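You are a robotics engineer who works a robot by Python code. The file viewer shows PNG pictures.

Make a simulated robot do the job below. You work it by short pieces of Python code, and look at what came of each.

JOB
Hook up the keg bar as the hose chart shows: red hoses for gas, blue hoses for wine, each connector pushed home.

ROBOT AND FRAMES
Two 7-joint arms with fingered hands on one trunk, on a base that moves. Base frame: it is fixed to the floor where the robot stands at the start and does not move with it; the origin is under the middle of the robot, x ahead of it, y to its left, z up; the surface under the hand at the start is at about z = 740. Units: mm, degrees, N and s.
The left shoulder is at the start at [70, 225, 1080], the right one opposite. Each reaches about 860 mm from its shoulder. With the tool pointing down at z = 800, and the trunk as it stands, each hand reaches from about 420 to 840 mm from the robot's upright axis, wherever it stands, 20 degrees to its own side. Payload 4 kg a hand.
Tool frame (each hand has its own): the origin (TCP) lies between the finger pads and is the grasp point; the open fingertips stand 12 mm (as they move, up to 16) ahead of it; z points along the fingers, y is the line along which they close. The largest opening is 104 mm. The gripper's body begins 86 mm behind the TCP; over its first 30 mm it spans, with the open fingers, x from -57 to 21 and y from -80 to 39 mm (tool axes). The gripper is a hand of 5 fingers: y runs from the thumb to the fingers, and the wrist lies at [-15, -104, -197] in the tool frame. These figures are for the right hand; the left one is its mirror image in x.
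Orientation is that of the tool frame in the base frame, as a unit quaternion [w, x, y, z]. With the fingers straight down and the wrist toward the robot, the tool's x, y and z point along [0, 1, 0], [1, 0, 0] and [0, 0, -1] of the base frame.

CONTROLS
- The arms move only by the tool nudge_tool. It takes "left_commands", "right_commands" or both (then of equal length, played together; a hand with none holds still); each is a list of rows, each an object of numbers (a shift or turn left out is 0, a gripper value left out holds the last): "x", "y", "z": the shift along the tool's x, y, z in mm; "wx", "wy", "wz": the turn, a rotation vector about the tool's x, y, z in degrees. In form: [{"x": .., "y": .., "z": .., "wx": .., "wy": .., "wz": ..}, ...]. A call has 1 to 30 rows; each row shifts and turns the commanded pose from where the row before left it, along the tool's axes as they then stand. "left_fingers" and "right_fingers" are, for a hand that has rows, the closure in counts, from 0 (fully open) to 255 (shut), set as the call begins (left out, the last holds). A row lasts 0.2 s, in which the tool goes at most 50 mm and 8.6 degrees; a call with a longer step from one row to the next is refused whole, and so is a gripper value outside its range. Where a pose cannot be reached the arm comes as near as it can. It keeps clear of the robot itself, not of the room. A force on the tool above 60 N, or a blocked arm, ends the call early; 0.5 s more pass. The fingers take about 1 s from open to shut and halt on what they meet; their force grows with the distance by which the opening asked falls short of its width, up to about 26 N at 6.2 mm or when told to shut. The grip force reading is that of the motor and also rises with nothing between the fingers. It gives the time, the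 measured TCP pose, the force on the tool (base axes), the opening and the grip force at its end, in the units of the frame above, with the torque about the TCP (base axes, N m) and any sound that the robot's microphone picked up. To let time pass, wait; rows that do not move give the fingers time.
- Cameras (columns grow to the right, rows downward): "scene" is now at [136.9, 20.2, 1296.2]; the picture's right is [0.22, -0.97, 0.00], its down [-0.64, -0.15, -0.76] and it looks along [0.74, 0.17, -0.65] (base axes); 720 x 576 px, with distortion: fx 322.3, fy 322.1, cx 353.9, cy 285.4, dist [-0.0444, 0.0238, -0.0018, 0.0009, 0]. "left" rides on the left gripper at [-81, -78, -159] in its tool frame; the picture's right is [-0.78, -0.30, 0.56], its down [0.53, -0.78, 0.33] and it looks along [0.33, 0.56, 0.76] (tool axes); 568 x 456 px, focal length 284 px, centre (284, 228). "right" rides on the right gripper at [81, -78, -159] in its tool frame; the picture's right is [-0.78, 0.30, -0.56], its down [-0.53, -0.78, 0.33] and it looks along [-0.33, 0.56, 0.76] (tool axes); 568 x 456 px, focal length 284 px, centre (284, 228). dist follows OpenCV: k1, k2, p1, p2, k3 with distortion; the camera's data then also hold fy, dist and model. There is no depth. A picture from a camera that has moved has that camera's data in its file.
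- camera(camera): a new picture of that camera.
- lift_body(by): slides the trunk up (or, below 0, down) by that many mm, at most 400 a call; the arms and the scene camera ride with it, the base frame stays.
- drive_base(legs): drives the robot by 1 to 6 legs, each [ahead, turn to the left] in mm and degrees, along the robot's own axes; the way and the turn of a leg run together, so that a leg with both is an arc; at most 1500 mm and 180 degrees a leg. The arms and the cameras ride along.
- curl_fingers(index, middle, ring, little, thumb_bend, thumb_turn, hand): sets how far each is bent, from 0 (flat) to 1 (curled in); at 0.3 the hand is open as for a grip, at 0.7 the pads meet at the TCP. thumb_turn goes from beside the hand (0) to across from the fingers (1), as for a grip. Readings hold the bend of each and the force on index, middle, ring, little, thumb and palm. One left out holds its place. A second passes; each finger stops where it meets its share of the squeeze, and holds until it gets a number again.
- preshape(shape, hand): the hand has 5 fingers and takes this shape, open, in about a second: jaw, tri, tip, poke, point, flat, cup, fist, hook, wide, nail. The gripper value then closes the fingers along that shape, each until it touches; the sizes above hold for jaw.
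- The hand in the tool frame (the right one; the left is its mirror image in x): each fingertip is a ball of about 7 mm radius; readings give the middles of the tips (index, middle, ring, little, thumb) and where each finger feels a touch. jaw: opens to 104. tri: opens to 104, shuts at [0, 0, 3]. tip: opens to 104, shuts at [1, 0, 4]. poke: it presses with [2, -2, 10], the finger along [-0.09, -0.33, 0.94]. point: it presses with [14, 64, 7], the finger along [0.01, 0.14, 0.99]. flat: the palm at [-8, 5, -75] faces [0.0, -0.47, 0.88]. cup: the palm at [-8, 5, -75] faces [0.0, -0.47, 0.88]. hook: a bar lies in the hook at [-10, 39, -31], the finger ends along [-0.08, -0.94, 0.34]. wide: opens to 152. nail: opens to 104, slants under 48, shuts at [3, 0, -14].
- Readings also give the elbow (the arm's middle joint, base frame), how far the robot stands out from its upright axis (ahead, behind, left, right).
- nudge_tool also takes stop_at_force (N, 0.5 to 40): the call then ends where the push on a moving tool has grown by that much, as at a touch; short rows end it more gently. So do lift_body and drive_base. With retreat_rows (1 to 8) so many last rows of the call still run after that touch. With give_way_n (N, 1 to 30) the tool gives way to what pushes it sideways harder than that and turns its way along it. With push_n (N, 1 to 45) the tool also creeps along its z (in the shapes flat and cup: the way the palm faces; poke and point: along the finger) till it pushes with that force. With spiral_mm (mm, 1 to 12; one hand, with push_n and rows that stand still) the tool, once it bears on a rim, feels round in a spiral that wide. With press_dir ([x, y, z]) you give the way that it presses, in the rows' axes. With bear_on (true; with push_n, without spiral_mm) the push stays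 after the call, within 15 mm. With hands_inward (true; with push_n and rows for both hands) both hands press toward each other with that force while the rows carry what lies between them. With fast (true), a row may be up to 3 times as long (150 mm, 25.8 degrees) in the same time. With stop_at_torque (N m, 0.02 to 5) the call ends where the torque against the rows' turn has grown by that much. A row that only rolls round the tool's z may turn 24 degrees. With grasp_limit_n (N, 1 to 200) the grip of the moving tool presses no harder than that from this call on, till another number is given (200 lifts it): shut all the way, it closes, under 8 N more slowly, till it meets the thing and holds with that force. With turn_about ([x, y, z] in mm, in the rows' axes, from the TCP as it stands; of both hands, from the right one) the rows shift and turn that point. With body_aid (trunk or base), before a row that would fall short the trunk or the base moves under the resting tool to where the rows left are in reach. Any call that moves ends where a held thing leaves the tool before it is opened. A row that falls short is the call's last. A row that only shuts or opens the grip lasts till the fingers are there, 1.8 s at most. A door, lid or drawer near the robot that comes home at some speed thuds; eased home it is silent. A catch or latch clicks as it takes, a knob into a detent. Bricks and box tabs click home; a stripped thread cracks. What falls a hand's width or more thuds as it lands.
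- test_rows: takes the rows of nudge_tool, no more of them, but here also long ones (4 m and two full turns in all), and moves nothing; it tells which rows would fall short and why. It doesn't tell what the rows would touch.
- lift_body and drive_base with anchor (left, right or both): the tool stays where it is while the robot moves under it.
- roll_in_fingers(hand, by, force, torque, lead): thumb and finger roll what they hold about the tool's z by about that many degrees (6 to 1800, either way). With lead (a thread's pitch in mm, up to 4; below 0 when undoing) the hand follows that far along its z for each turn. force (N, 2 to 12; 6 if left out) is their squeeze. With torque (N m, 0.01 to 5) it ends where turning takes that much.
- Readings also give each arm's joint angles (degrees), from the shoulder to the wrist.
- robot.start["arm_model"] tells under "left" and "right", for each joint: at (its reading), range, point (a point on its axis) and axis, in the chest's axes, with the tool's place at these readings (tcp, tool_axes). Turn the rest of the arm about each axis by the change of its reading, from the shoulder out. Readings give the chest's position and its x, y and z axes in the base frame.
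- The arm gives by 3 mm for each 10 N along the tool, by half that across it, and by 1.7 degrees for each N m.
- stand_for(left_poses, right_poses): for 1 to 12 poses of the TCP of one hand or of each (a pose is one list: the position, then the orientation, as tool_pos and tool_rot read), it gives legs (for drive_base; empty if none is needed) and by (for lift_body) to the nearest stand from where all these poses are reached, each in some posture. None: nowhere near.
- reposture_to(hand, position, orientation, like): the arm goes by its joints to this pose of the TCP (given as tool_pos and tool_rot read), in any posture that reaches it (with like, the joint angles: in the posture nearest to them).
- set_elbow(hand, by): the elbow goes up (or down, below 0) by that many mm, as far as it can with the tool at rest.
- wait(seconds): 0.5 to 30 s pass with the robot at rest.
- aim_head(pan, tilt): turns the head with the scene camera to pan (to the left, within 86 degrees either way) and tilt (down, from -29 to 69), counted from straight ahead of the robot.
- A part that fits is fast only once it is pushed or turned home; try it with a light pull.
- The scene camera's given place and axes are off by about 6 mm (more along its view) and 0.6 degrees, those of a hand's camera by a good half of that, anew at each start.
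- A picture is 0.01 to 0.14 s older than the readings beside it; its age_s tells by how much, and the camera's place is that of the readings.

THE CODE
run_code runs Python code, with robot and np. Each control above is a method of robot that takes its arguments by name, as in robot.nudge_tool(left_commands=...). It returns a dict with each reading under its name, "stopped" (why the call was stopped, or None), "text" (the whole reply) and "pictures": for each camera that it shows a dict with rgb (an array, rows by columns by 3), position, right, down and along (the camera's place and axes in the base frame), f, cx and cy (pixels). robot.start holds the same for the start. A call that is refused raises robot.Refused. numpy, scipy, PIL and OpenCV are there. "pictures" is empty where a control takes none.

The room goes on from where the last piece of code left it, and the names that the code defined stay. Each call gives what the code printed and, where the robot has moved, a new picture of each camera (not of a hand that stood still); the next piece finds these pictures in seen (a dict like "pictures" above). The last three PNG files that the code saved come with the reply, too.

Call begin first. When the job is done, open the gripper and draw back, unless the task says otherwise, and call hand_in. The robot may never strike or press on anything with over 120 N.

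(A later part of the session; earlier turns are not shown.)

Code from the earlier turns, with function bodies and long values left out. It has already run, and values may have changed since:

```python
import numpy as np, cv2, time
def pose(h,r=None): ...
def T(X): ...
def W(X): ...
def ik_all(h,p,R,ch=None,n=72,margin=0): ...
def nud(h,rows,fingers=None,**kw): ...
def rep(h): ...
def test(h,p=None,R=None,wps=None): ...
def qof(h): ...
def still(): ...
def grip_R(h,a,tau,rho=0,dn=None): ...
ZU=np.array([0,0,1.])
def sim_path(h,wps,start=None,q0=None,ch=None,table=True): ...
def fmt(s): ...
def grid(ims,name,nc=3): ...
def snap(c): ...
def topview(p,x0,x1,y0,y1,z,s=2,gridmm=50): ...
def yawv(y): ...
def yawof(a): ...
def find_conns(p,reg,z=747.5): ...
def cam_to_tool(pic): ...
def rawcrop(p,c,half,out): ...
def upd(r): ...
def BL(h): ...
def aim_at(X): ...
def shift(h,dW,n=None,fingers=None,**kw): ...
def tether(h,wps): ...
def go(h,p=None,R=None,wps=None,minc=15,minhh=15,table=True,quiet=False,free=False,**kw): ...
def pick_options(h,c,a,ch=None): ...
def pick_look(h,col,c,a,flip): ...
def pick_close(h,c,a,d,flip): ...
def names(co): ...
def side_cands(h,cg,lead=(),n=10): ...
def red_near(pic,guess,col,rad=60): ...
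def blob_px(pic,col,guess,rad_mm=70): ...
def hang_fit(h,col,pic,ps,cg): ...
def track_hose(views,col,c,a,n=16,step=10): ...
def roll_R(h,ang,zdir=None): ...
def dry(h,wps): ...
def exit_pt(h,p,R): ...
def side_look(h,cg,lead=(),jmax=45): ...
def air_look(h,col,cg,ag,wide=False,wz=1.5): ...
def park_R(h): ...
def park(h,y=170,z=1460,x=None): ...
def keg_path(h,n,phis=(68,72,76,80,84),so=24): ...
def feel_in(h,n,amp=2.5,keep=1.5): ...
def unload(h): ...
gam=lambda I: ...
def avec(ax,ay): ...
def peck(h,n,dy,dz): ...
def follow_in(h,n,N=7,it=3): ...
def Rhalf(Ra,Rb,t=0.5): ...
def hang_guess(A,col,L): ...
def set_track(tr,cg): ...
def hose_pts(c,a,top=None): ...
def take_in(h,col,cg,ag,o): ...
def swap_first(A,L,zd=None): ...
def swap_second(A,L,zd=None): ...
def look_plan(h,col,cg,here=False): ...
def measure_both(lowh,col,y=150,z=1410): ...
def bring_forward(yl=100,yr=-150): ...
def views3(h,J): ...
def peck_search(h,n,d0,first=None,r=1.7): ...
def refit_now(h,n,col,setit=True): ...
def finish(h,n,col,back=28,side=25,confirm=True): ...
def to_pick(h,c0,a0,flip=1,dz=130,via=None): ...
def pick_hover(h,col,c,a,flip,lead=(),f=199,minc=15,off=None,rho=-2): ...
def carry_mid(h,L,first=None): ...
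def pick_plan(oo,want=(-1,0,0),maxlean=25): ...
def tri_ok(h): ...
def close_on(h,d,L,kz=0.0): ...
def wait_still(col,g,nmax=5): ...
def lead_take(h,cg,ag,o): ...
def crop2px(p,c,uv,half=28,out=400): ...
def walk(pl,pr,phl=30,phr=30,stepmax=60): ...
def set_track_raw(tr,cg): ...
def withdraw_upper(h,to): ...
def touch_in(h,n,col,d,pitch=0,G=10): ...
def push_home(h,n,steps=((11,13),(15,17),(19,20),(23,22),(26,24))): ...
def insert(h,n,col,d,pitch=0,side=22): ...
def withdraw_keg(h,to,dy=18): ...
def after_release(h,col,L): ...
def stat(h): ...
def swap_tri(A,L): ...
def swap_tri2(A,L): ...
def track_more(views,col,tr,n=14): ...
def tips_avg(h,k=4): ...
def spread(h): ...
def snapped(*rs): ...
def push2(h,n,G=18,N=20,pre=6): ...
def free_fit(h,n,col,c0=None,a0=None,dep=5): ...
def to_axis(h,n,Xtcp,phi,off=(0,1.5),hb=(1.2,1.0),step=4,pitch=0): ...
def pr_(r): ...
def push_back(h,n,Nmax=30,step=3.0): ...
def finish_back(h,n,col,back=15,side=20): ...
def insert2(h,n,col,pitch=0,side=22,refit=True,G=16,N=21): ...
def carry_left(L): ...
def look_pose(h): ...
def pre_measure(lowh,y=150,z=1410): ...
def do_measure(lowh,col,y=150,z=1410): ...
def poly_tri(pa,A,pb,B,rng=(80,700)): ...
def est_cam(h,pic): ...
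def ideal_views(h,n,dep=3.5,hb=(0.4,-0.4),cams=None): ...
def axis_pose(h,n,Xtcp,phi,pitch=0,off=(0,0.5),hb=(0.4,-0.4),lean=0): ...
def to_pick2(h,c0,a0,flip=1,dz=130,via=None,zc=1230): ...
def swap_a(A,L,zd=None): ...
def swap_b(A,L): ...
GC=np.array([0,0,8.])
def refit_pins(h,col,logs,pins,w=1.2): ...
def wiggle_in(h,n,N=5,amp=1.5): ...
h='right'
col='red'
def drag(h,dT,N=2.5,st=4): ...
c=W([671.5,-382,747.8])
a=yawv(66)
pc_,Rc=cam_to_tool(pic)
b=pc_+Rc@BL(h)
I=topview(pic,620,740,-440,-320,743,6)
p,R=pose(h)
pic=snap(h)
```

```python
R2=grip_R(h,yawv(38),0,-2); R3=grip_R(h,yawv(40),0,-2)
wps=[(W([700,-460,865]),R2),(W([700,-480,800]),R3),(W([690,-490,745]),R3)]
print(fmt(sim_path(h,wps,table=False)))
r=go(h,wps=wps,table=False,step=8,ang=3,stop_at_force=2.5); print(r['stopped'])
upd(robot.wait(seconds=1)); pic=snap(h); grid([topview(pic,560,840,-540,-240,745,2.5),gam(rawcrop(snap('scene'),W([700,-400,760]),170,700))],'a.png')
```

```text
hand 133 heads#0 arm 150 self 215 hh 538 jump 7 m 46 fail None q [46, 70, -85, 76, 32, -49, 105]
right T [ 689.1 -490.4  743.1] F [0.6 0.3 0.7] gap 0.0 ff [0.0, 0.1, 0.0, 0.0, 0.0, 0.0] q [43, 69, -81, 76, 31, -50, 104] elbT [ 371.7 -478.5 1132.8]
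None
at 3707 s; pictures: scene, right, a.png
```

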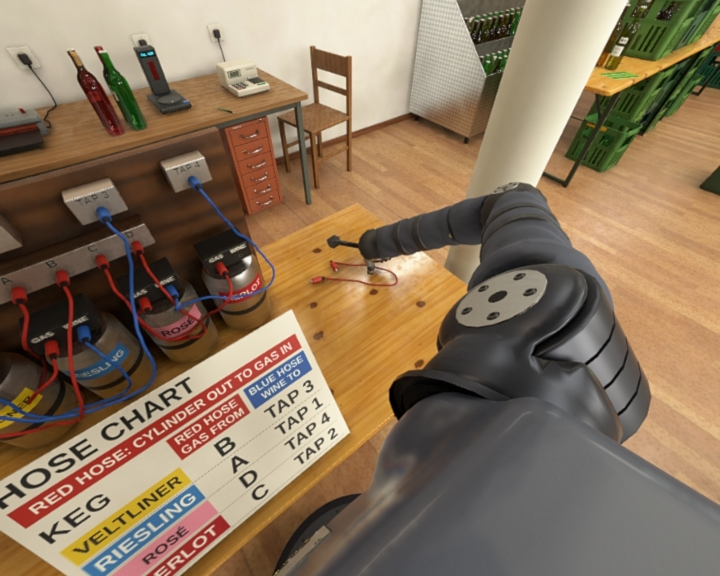

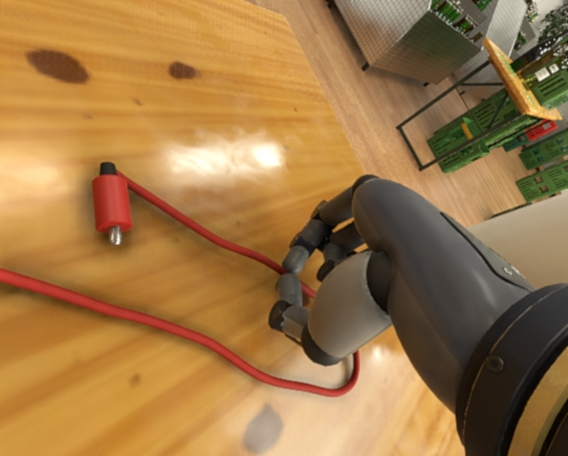

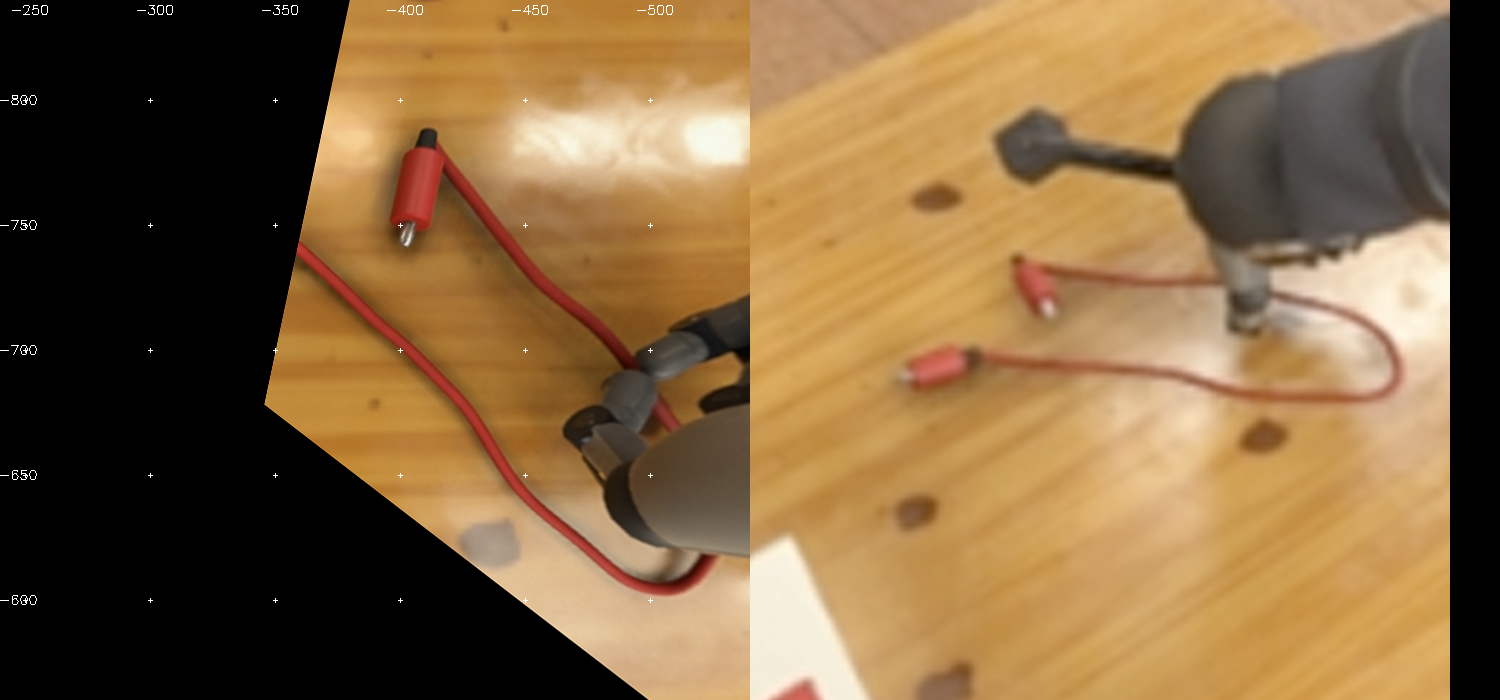

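```python
p,R=pose(h)
r=go(h,wps=[(W([630,-500,740]),R)],table=False,step=6,stop_at_force=2.5); print(r['stopped'])
nud(h,[{}]*4,fingers=199)
Rp=grip_R(h,yawv(66),0,-2)
go(h,wps=[(pose(h)[0]+ZU*50,R),(W([660,-430,850]),Rp)],table=False,step=20)
still(); pic=snap(h); grid([topview(pic,520,820,-560,-260,745,3)],'a.png')
for x in find_conns(pic,(600,820,-480,-260)): print(x[0],T(x[1]),yawof(x[2]))
```

```text
right T [ 631.4 -498.2  741.1] F [ 0.8  0.8 -0.2] gap 0.0 ff [0.0, 0.0, 0.0, 0.1, 0.0, 0.0] q [36, 77, -81, 86, 25, -50, 113] elbT [ 339.7 -499.7 1152.5]
None
right T [ 659.6 -433.3  849.9] F [0.  0.1 0.1] gap 22.7 ff [0.0, 0.1, 0.1, 0.1, 0.0, 0.0] q [43, 87, -75, 103, 33, -44, 85] elbT [ 313.1 -521.7 1206.8]
red [ 711.9 -422.6  747.5] 163.3592771578339
red [ 664.7 -321.2  747.5] 75.36338858233864
at 3715 s; pictures: scene, right, a.png
```

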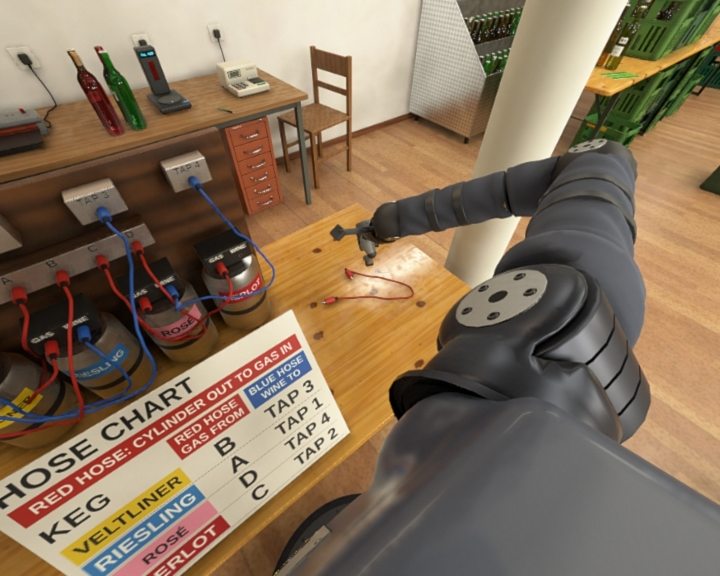

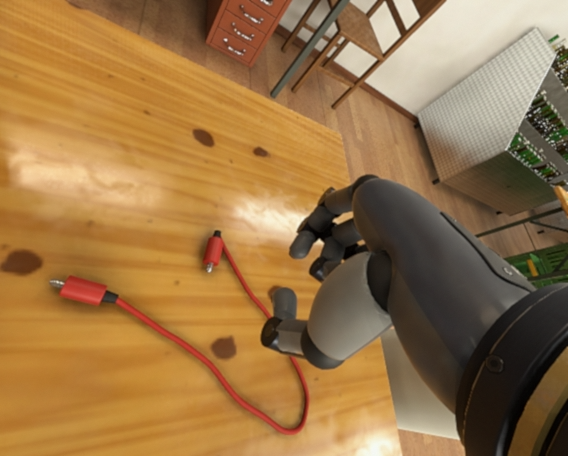

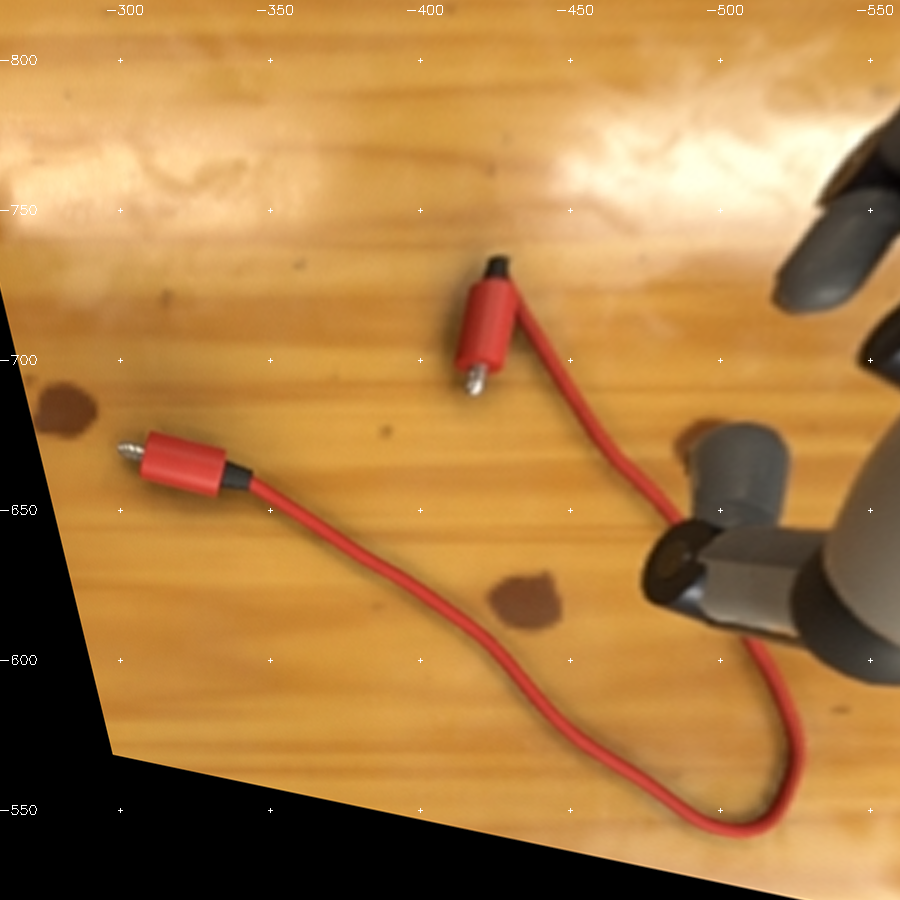

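```python
c=W([664.7,-321.2,747.8]); a=yawv(77); flip=1
pick_options(h,c,a)
c,a,d,J=pick_hover(h,col,c,a,flip); grid([J],'a.png')
```

```text
flip 1 hand 96 chart | neg m 38 arm 100 self 75 [-2, 16, 16, 95, 8, -58, 12]
flip -1 hand 79 board
hand 63 chart#0 arm 111 self 218 hh 445 jump 8 m 34 fail None q [43, 72, -82, 100, 18, -46, 91]
conn [ 667.1 -321.7  747.8] yaw 75.1 {'n': [26], 'rms': 0.04, 'sd': [0.1, 0.1, 0.1, 0.6, 0.2]} offset along -0.7 side 0.5 z -16.3 gap 22.7
at 3718 s; pictures: scene, right, a.png
```

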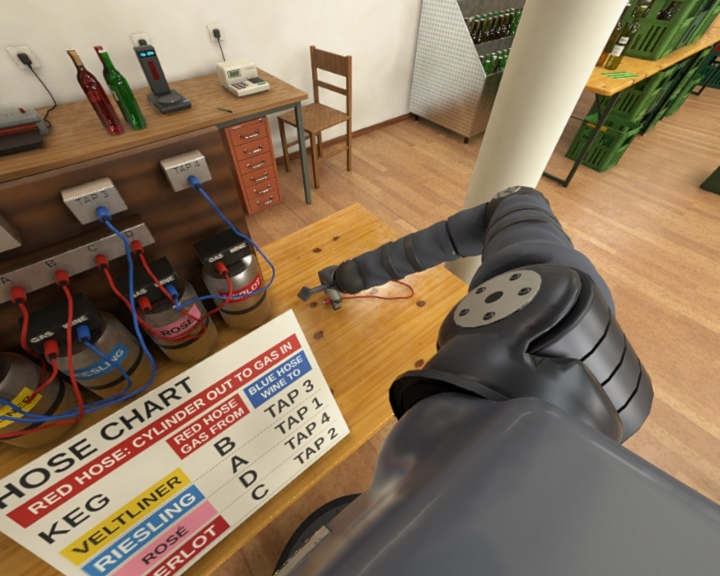

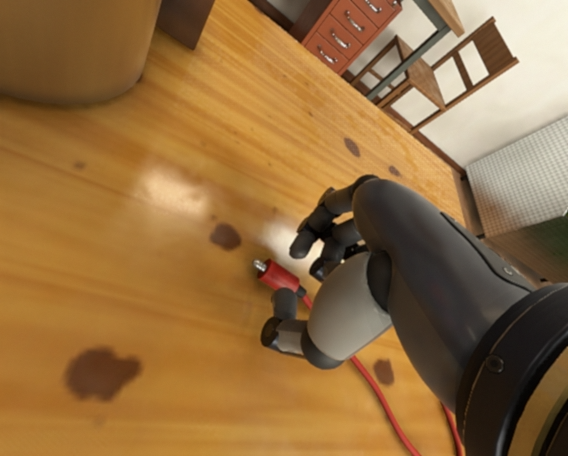

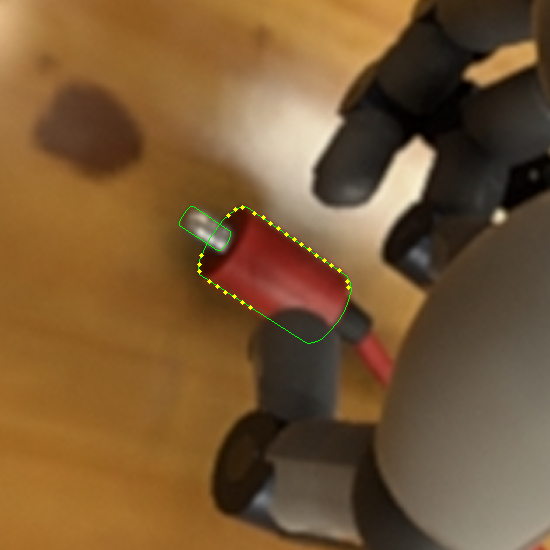

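```python
grid(pick_close(h,c,a,d,flip),'a.png')
```

```text
STOPPED: stopped in row 5 (right hand): the force on the tool changed by as much as was asked; the commanded pose now l
touch ball z 748.0 [-0.1 -0.3  0.2]
right T [ 665.  -324.3  732.3] F [-0.1  0.3  3.3] gap 11.5 ff [7.0, 0.0, 0.0, 0.1, 6.3, 0.0] q [38, 67, -79, 94, 14, -46, 94] elbT [ 369.4 -473.  1115.7]
[[3.2, 11.4, -13.8], [3.3, -14.1, -15.1]]
right T [ 664.8 -325.1  754.4] F [-0.6 -0.3 -0.5] gap 9.0 ff [8.0, 0.0, 0.0, 0.0, 8.0, 0.1] q [39, 70, -78, 98, 16, -47, 92] elbT [ 365.9 -482.  1127.7]
[[2.7, 11.0, -12.3], [2.0, -13.5, -14.5]]
at 3727 s; pictures: scene, right, a.png
```

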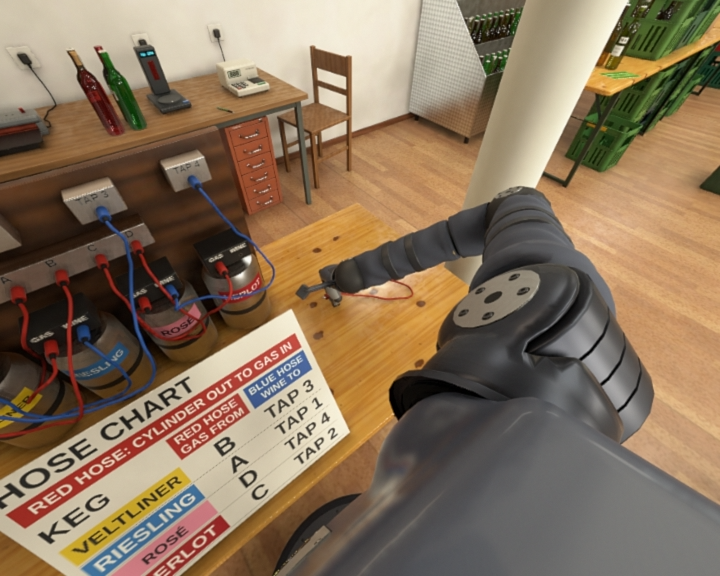

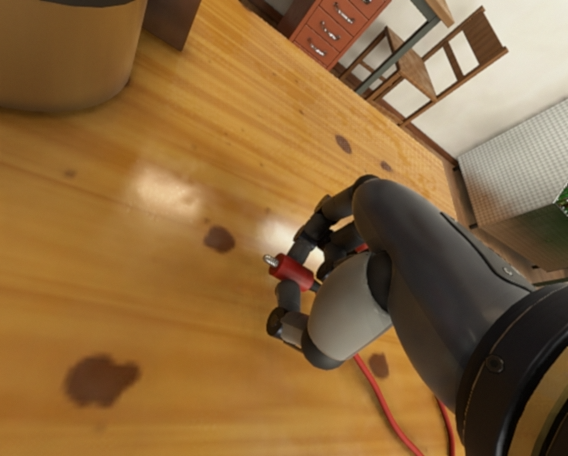

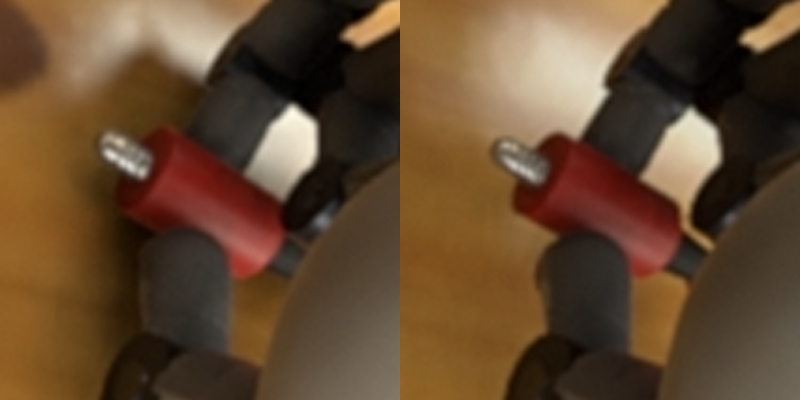

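```python
p,R=pose(h); Ru=grip_R(h,ZU,-10,0,dn=yawv(75))
wps=[(W([665,-360,850]),R),(W([680,-400,1020]),Rhalf(R,Ru,0.55)),(W([690,-400,1240]),Ru)]
dry(h,wps)
```

```text
right [665, -360, 850] hand 39 table#22 arm 118 self 219 hh 473 jump 4 m 36 fail None q [53, 82, -83, 108, 30, -48, 82]
right [680, -400, 1020] hand 113 chart#0 arm 173 self 199 hh 482 jump 86 m 21 fail None q [-20, 126, -38, 97, 68, 34, 100]
right [690, -400, 1240] hand 137 pillar#2 arm 134 self 190 hh 608 jump 6 m 15 fail None q [-6, 131, -45, 89, 66, 62, 137]
at 3727 s; pictures: none, as the robot has not moved
```

```python
r=go(h,wps=wps[:1],table=False,step=10,stop_at_force=2.5); print(r['stopped'])
upd(robot.set_elbow(hand=h,by=-110)); rep(h)
dry(h,wps[1:])
```

```text
right T [ 663.9 -361.   850.8] F [-0.  -0.7 -0.2] gap 9.0 ff [8.0, 0.0, 0.0, 0.0, 8.1, 0.1] q [44, 82, -74, 108, 30, -49, 81] elbT [ 330.7 -508.7 1183.4]
None
right T [ 663.6 -361.   850.7] F [ 0.7 -0.4  0.1] gap 9.0 ff [8.1, 0.0, 0.0, 0.1, 8.1, 0.1] q [-7, 64, -7, 108, 29, -61, 56] elbT [ 279.6 -493.9 1074.8]
right [680, -400, 1020] hand 114 chart#0 arm 174 self 208 hh 483 jump 9 m 36 fail None q [-21, 60, 38, 97, 89, -56, 26]
right [690, -400, 1240] hand 137 pillar#2 arm 134 self 206 hh 608 jump 4 m 47 fail None q [-5, 64, 44, 89, 114, -62, 40]
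at 3734 s; pictures: scene, right
```

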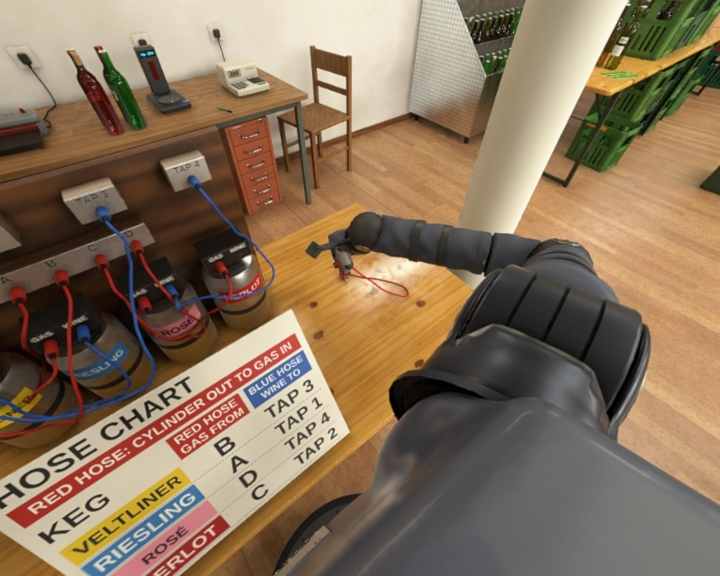

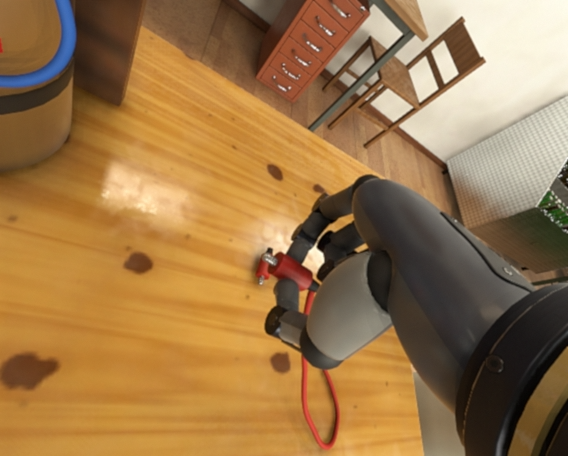

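```python
r=go(h,wps=wps[1:],table=False,step=12,ang=5,stop_at_force=2.5); print(r['stopped'])
aim_at(W([690,-400,1000])); upd(robot.wait(seconds=1))
```

```text
right T [ 691.2 -400.8 1240.5] F [-0.  -1.3  0. ] gap 9.5 ff [9.5, 0.0, 0.0, 0.0, 9.4, 0.0] q [-10, 66, 45, 89, 118, -59, 38] elbT [ 274.7 -507.4 1106.4]
None
at 3753 s; pictures: scene, right
```

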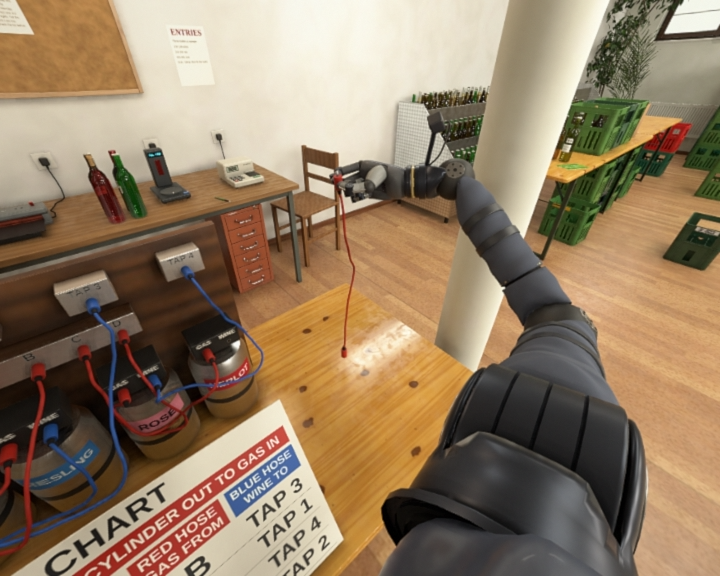

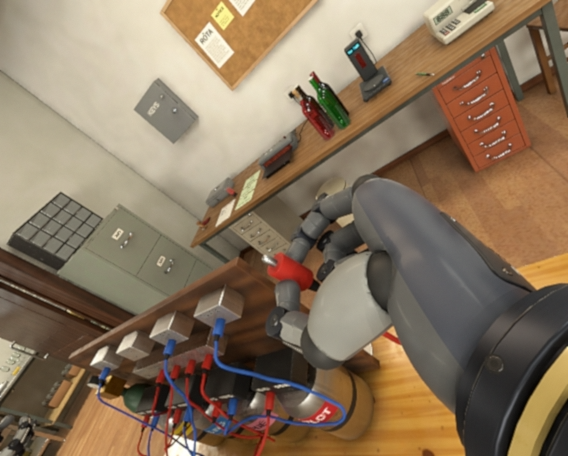

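```python
L=430; col='red'
g,b,ps=carry_mid('right',L)
h='left'; p_,R_=look_pose(h); dry(h,[(p_,R_)]); rep(h)
```

```text
right [620, -340, 1610] hand 136 pillar#2 arm 133 self 221 hh 567 jump 5 m 12 fail None q [-3, 87, 42, 81, 152, -70, 41]
right [480, -20, 1610] hand 169 pillar#2 arm 167 self 214 hh 263 jump 34 m 13 fail None q [68, 69, -26, 131, 114, -33, 94]
right T [ 480.2  -20.5 1612.5] F [-1.  -0.7 -0.1] gap 9.1 ff [8.6, 0.0, 0.1, 0.0, 8.6, 0.0] q [-31, 102, 62, 131, 165, -16, 49] elbT [ 333.7 -504.  1488. ]
guess px [385.7 317.8] [([388.0, 324.0], 219), ([400.0, 285.0], 125), ([354.0, 292.0], 200), ([415.0, 276.0], 153)]
left [541, 110, 1239] hand 216 chart#17 arm 256 self 164 hh 243 jump 4 m 28 fail None q [55, 37, -54, 99, 120, -64, -58]
left T [ 651.3  260.8 1423.2] F [-0.   0.4 -0.1] gap 34.8 ff [0.0, 0.0, 0.1, 0.0, 0.0, 0.0] q [70, 50, -46, 117, 72, -60, -90] elbT [ 279.   519.6 1361.6]
at 3773 s; pictures: scene, right, left
```

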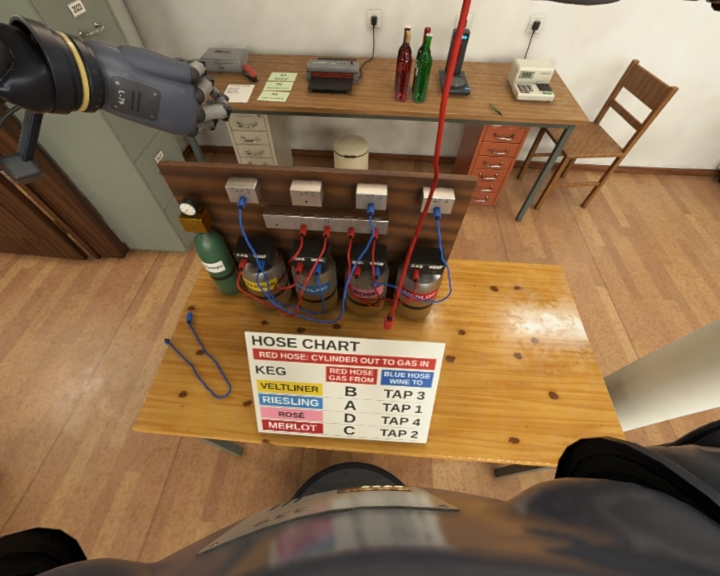

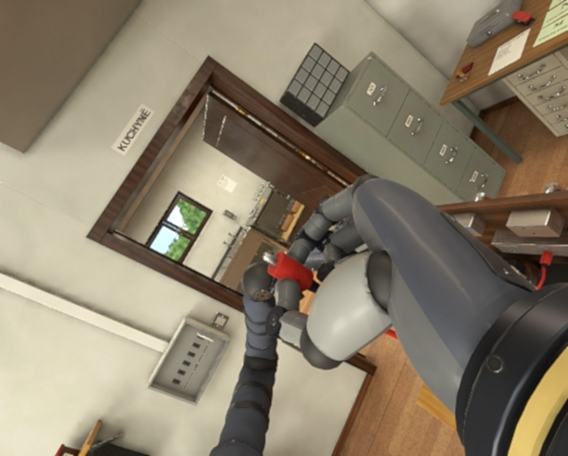

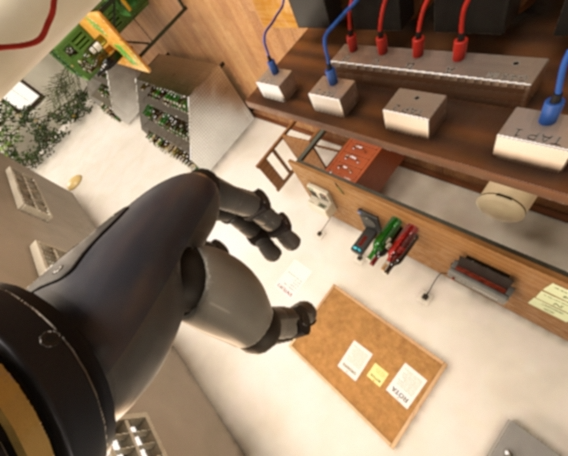

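```python
go(h,p_,R_,free=True); print('GC',GC); GC[2]=8
wait_still(col,g); cg,ag,tr,oo=look_plan(h,col,g,here=True)
```

```text
left T [ 541.9  108.  1239. ] F [-0.7 -0.6 -0.2] gap 34.8 ff [0.0, 0.1, 0.0, 0.0, 0.1, 0.1] q [52, 35, -49, 99, 116, -68, -56] elbT [ 304.6  456.  1258.6]
GC [0. 0. 8.]
swing px 0.1
left T [ 540.4  109.1 1237.9] F [-0.4  0.2  0.2] gap 34.8 ff [0.1, 0.1, 0.1, 0.0, 0.0, 0.1] q [52, 35, -49, 99, 116, -68, -56] elbT [ 307.1  455.3 1262.3]
hand px [385.4 213.1] scene [([388.0, 323.0], 214)] guess px [387.9 321.2]
tri [ 470.8  -24.  1159.2] [1.2 1.2]
[ 471.8  -23.5 1160.8] [ 0.  -0.1 -1. ] {'n': [31, 32], 'rms': 0.09, 'sd': [0.1, 0.1, 0.2, 1.0, 0.6]}
[[0, 1, 22], [1, -3, 41], [2, -5, 61], [4, -6, 81], [8, -7, 101], [14, -10, 119], [19, -13, 138], [25, -16, 157], [33, -19, 175]]
take lean 25 idx [-0.8, -0.6, 0.0] hose clear 6 vis 23 [33, 6, -41, 111, 61, -90, 7]
take lean 20 idx [-0.6, -0.8, 0.0] hose clear 0 vis 19 [29, 6, -43, 120, 45, -90, 22]
take lean 25 idx [-0.9, -0.3, 0.0] hose clear 2 vis 26 [83, 21, -98, 102, 113, -43, -8]
at 3777 s; pictures: scene, left, a.png
```

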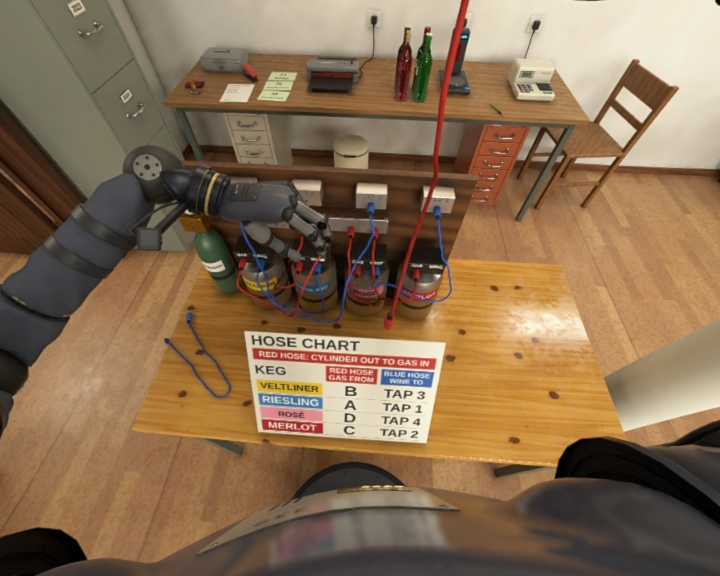

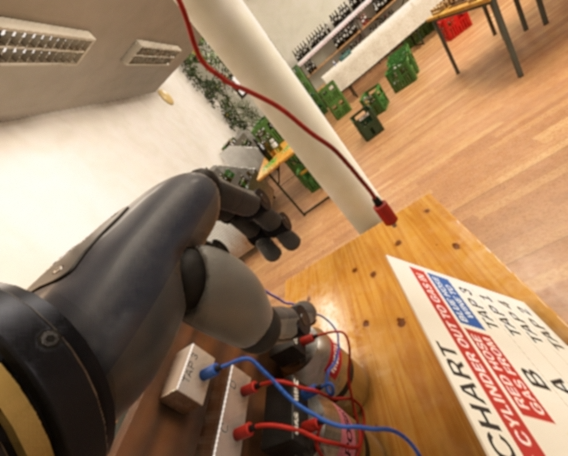

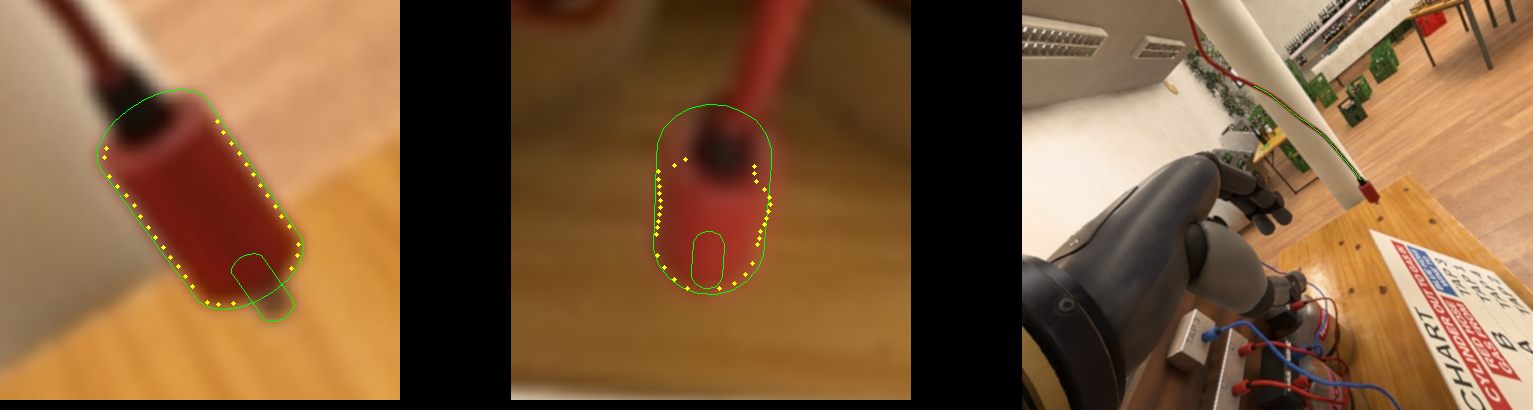

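```python
print([(o[2],np.round(T(o[4]),1).tolist(),round(o[5]),np.round(o[7]).astype(int).tolist()) for o in oo[:12]])
```

```text
[(25, [-0.8, -0.6, 0.0], 6, [33, 6, -41, 111, 61, -90, 7]), (20, [-0.6, -0.8, 0.0], 0, [29, 6, -43, 120, 45, -90, 22]), (25, [-0.9, -0.3, 0.0], 2, [83, 21, -98, 102, 113, -43, -8]), (30, [-1.0, -0.1, 0.0], 7, [71, 14, -82, 89, 115, -67, -23]), (30, [-1.0, 0.2, -0.0], 5, [66, 6, -74, 79, 111, -84, -34]), (20, [-0.4, -0.9, 0.1], 2, [26, 6, -46, 126, 31, -91, 37]), (20, [0.3, -0.9, 0.1], 7, [78, 8, -97, 129, 33, -98, 134]), (20, [0.1, -1.0, 0.1], 7, [34, 7, -63, 131, 11, -101, 76]), (30, [-0.9, 0.4, -0.0], 1, [75, 0, -84, 70, 122, -89, -49]), (20, [-0.2, -1.0, 0.1], 6, [29, 8, -54, 129, 20, -94, 57]), (20, [0.6, -0.8, 0.1], 7, [89, -1, -104, 125, 46, -101, 158]), (35, [-0.8, 0.6, -0.0], 7, [80, -11, -93, 56, 129, -100, -63])]
at 3777 s; pictures: none, as the robot has not moved
```

```python
o=pick_plan(oo); lead_take(h,cg,ag,o); c2,a2,d=take_in(h,col,cg,ag,o)
```

```text
chosen lean 25 idx [-0.9 -0.3  0. ] clear 2 [83, 21, -98, 102, 113, -43, -8]
lead clear 108
approach clear 46
conn [ 471.1  -23.5 1162. ] in tool [-13.9  -1.7   7.9] ax 25.1 ay -0.8 {'n': [34, 36], 'rms': 0.12, 'sd': [0.1, 0.1, 0.3, 0.5, 0.4]} gap 34.8
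[-14.2  -3.    7. ]
conn [ 471.4  -23.6 1160.3] in tool [1.  0.3 7.3] ax 26.6 ay -3.2 {'n': [30, 36], 'rms': 0.12, 'sd': [0.1, 0.1, 0.3, 0.5, 0.5]} gap 34.8
[-0.6 -0.7  1.2] z side view 1160.8
at 3784 s; pictures: scene, left, a.png
```

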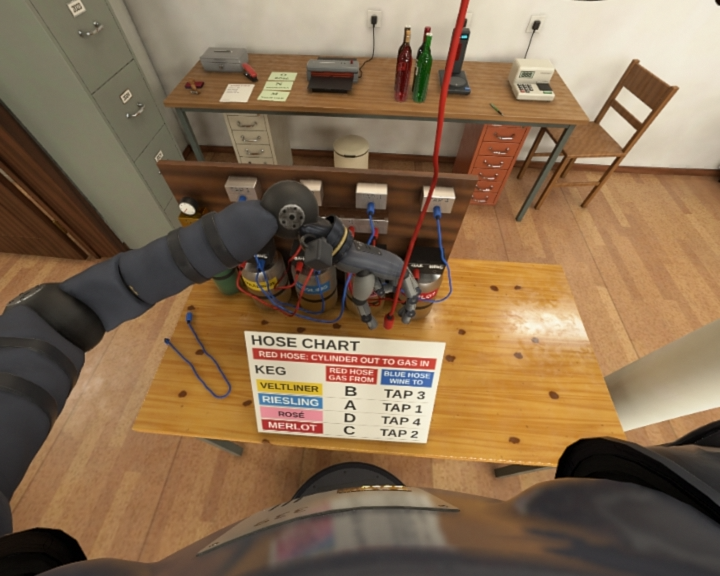

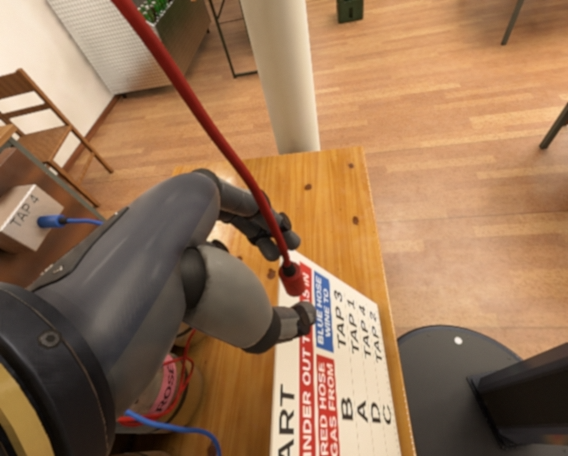

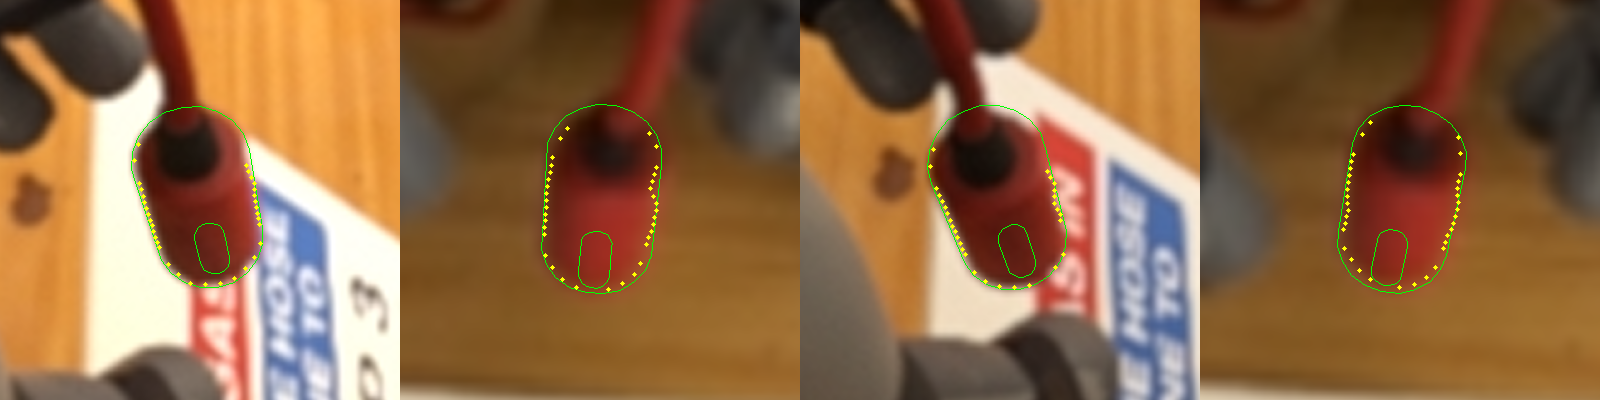

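```python
ok=close_on(h,d,L,0.0); print(tips_avg(h)); rep('right')
```

```text
closed gap 7.7 [4.2, 3.4, 0.1, 0.0, 7.4, 0.0] [[-9.3, 10.0, 4.0], [9.3, 9.7, 4.3], [-1.3, -13.4, 2.7]]
tri ok True
tips avg [[-8.8, 10.8, 3.9], [9.2, 11.0, 4.1], [-1.2, -12.6, 2.8]]
[[ -8.8  10.8   3.9]
 [  9.2  11.    4.1]
 [ -1.2 -12.6   2.8]]
right T [ 481.3  -20.3 1612.9] F [ 0.8  0.3 -0.3] gap 8.9 ff [8.5, 0.0, 0.0, 0.1, 8.4, 0.1] q [-30, 102, 62, 131, 165, -16, 50] elbT [ 335.7 -503.9 1488.2]
at 3795 s; pictures: scene, left, a.png
```

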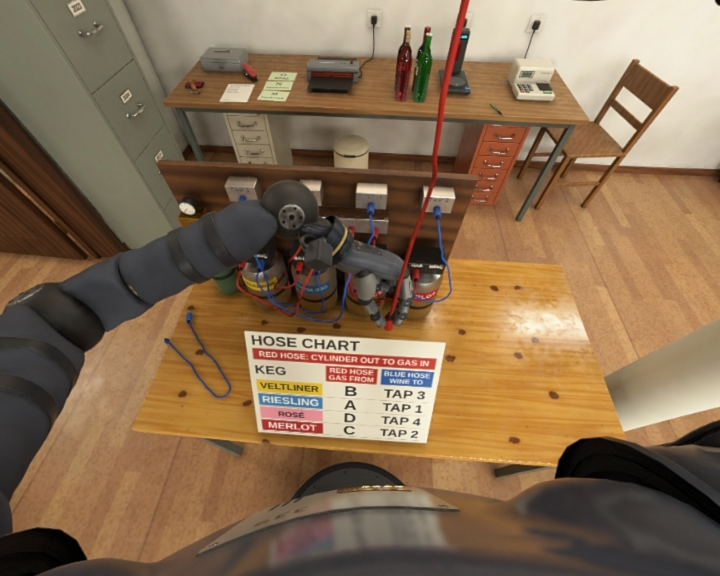

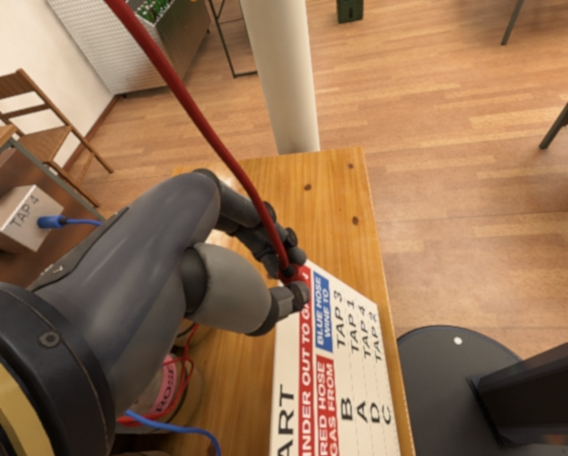

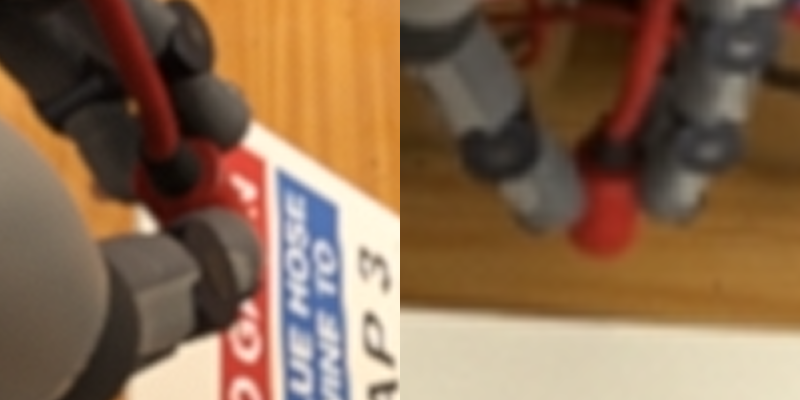

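```python
A='right'; s=1; zd=W([.2,s,0])
wps=[(W([435,30,pose(A)[0][2]-60]),pose(A)[1]),(W([440,-170,1400]),roll_R(A,160,W([-.1,s,0]))),(W([500,-140,1340]),roll_R(A,90,zd))]
dry(A,wps); print(test(A,wps=wps)['text'][:400])
Q,E,wc=ik_all(A,*pose(A),margin=3,n=36)
for q_,e_ in zip(Q,E):
    if q_[5]<0: print(np.round(q_).astype(int).tolist(),np.round(T(e_)).astype(int).tolist())
```

```text
right [435, 30, 1553] hand 449 plugs#7 arm 250 self 159 hh 162 jump 19 m 2 fail 3 q [-42, 104, 69, 142, 126, -3, 84]
right [440, -170, 1400] hand 441 plugs#7 arm 1000000000 self 1000000000 hh 1000000000 jump 0 m 1000000000 fail 0 q [-42, 104, 69, 142, 126, -3, 84]
right [500, -140, 1340] hand 247 chart#2 arm 221 self 52 hh 114 jump 75 m 1 fail None q [-6, 8, 33, 122, 136, -74, -64]
right hand would fall short: row 1, 2, 3 (row 1: joint 4 at its end (1 is at the shoulder); short by 9.0 mm and 0.0 degrees; another posture of the arm reaches the last pose; with body_aid the robot looks for a place from which the rows are in reach)
right fingertips at the last pose, as now bent (base frame): [[513.0, -64.0, 1351.0], [523.0, -110.0, 1338.0], [540.0, -116.0, 1335.0], [552.0, -122.
[58, 17, 11, 131, 85, -88, 104] [509, -243, 1272]
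[57, 26, 7, 131, 89, -78, 105] [500, -291, 1276]
[56, 34, 2, 131, 92, -69, 105] [487, -337, 1286]
[56, 43, -2, 131, 96, -60, 104] [470, -380, 1303]
[57, 52, -8, 131, 101, -50, 102] [449, -418, 1326]
[60, 61, -15, 131, 107, -41, 99] [426, -451, 1355]
[68, 69, -27, 131, 115, -33, 94] [402, -476, 1389]
[86, 76, -48, 131, 127, -25, 84] [375, -494, 1427]
[125, 79, -92, 131, 148, -18, 65] [349, -504, 1467]
[63, 0, 20, 131, 78, -106, 102] [512, -146, 1288]
[60, 8, 15, 131, 82, -97, 103] [513, -194, 1277]
[-55, 101, 88, 131, 148, -18, 65] [349, -504, 1467]
[0, 112, 26, 131, -146, -19, 3] [297, -498, 1550]
[7, 120, 15, 131, -126, -25, -14] [274, -482, 1590]
[10, 129, 7, 131, -114, -33, -24] [253, -459, 1628]
[11, 137, 2, 131, -106, -42, -29] [236, -429, 1663]
at 3795 s; pictures: scene
```

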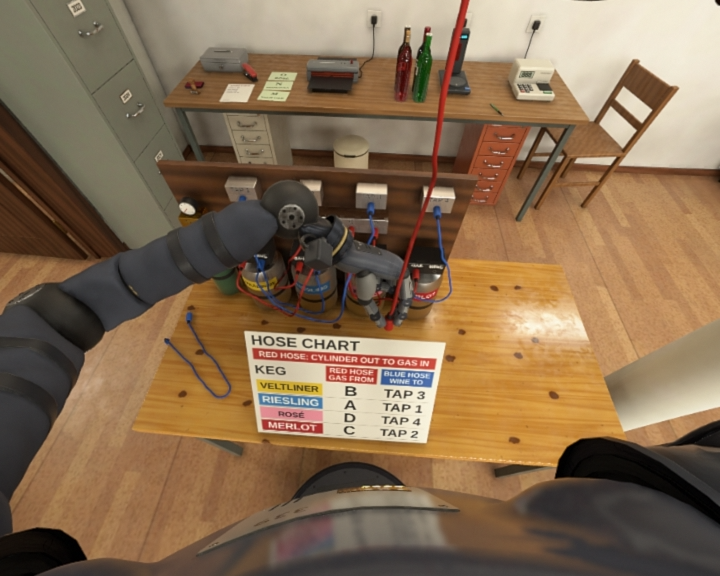

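```python
R=pose(A)[1]
for pT in ([480,-20,1560],[490,-60,1550],[500,-100,1530],[520,-140,1500],[540,-140,1520],[520,-180,1480],[560,-180,1500],[560,-100,1530]):
    Q,E,wc=ik_all(A,W(pT),R,margin=-60,n=180); k=np.argmin(np.abs(Q[:,1]-90))
    print(pT,'min |q2-90| %.1f'%abs(Q[k,1]-90),np.round(Q[k]).astype(int).tolist(),np.round(T(E[k])).astype(int).tolist(),'teth',np.round(tether(A,[(W(pT),R)])))
```

```text
[480, -20, 1560] min |q2-90| 7.1 [120, 83, -96, 136, 158, -14, 47] [337, -511, 1449] teth [336. 354.]
[490, -60, 1550] min |q2-90| 0.4 [153, 90, -131, 133, 167, -23, 35] [304, -523, 1430] teth [333. 354.]
[500, -100, 1530] min |q2-90| 5.7 [-79, 84, 97, 130, 175, -31, 24] [272, -531, 1420] teth [338. 354.]
[520, -140, 1500] min |q2-90| 8.9 [-77, 81, 88, 124, 179, -40, 14] [255, -533, 1413] teth [338. 354.]
[540, -140, 1520] min |q2-90| 5.1 [-85, 85, 98, 120, 179, -41, 17] [276, -530, 1422] teth [341. 354.]
[520, -180, 1480] min |q2-90| 13.3 [-80, 77, 87, 120, -179, -48, 9] [230, -535, 1410] teth [339. 354.]
[560, -180, 1500] min |q2-90| 6.2 [-85, 84, 94, 112, -179, -49, 12] [270, -531, 1420] teth [342. 354.]
[560, -100, 1530] min |q2-90| 2.7 [102, 87, -87, 119, 176, -34, 20] [319, -519, 1429] teth [341. 354.]
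at 3795 s; pictures: none, as the robot has not moved
```

```python
go(A,W([490,-60,1550]),R,step=15)
upd(robot.set_elbow(hand=A,by=-140)); rep(A)
```

```text
right T [ 488.2  -59.1 1549.7] F [-0.4 -0.2  0.1] gap 8.9 ff [8.4, 0.1, 0.1, 0.1, 8.4, 0.0] q [-45, 90, 68, 134, 165, -23, 38] elbT [ 304.  -522.6 1431.4]
right T [ 488.5  -59.2 1550.2] F [ 0.   0.2 -0.6] gap 8.9 ff [8.3, 0.1, 0.0, 0.0, 8.3, 0.1] q [-45, 90, 68, 134, 164, -22, 39] elbT [ 306.9 -522.7 1431.1]
at 3797 s; pictures: scene, right
```

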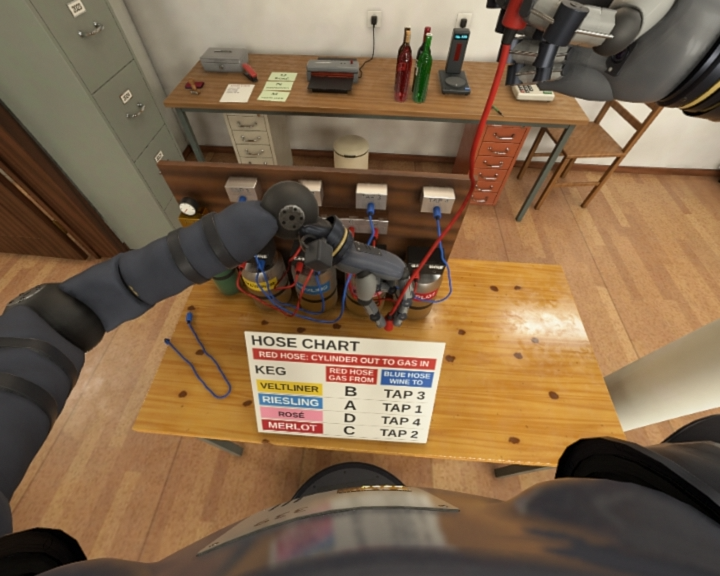

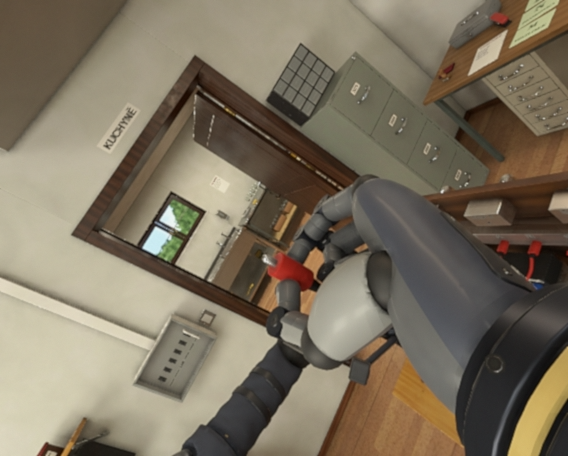

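```python
go(A,W([505,-120,1505]),R,step=12)
if qof(A)[1]<87:
    upd(robot.set_elbow(hand=A,by=-110)); rep(A)
```

```text
right T [ 506.2 -120.2 1503.7] F [0.3 0.1 0. ] gap 9.0 ff [9.8, 0.1, 0.0, 0.0, 9.8, 0.0] q [-11, 72, 33, 128, 150, -41, 42] elbT [ 280.8 -516.  1327.8]
right T [ 506.6 -119.7 1504.6] F [ 0.2 -0.6 -0.8] gap 9.0 ff [9.8, 0.0, 0.1, 0.0, 9.8, 0.0] q [15, 48, 25, 128, 122, -61, 67] elbT [ 337.4 -436.4 1219.9]
at 3804 s; pictures: scene, right
```

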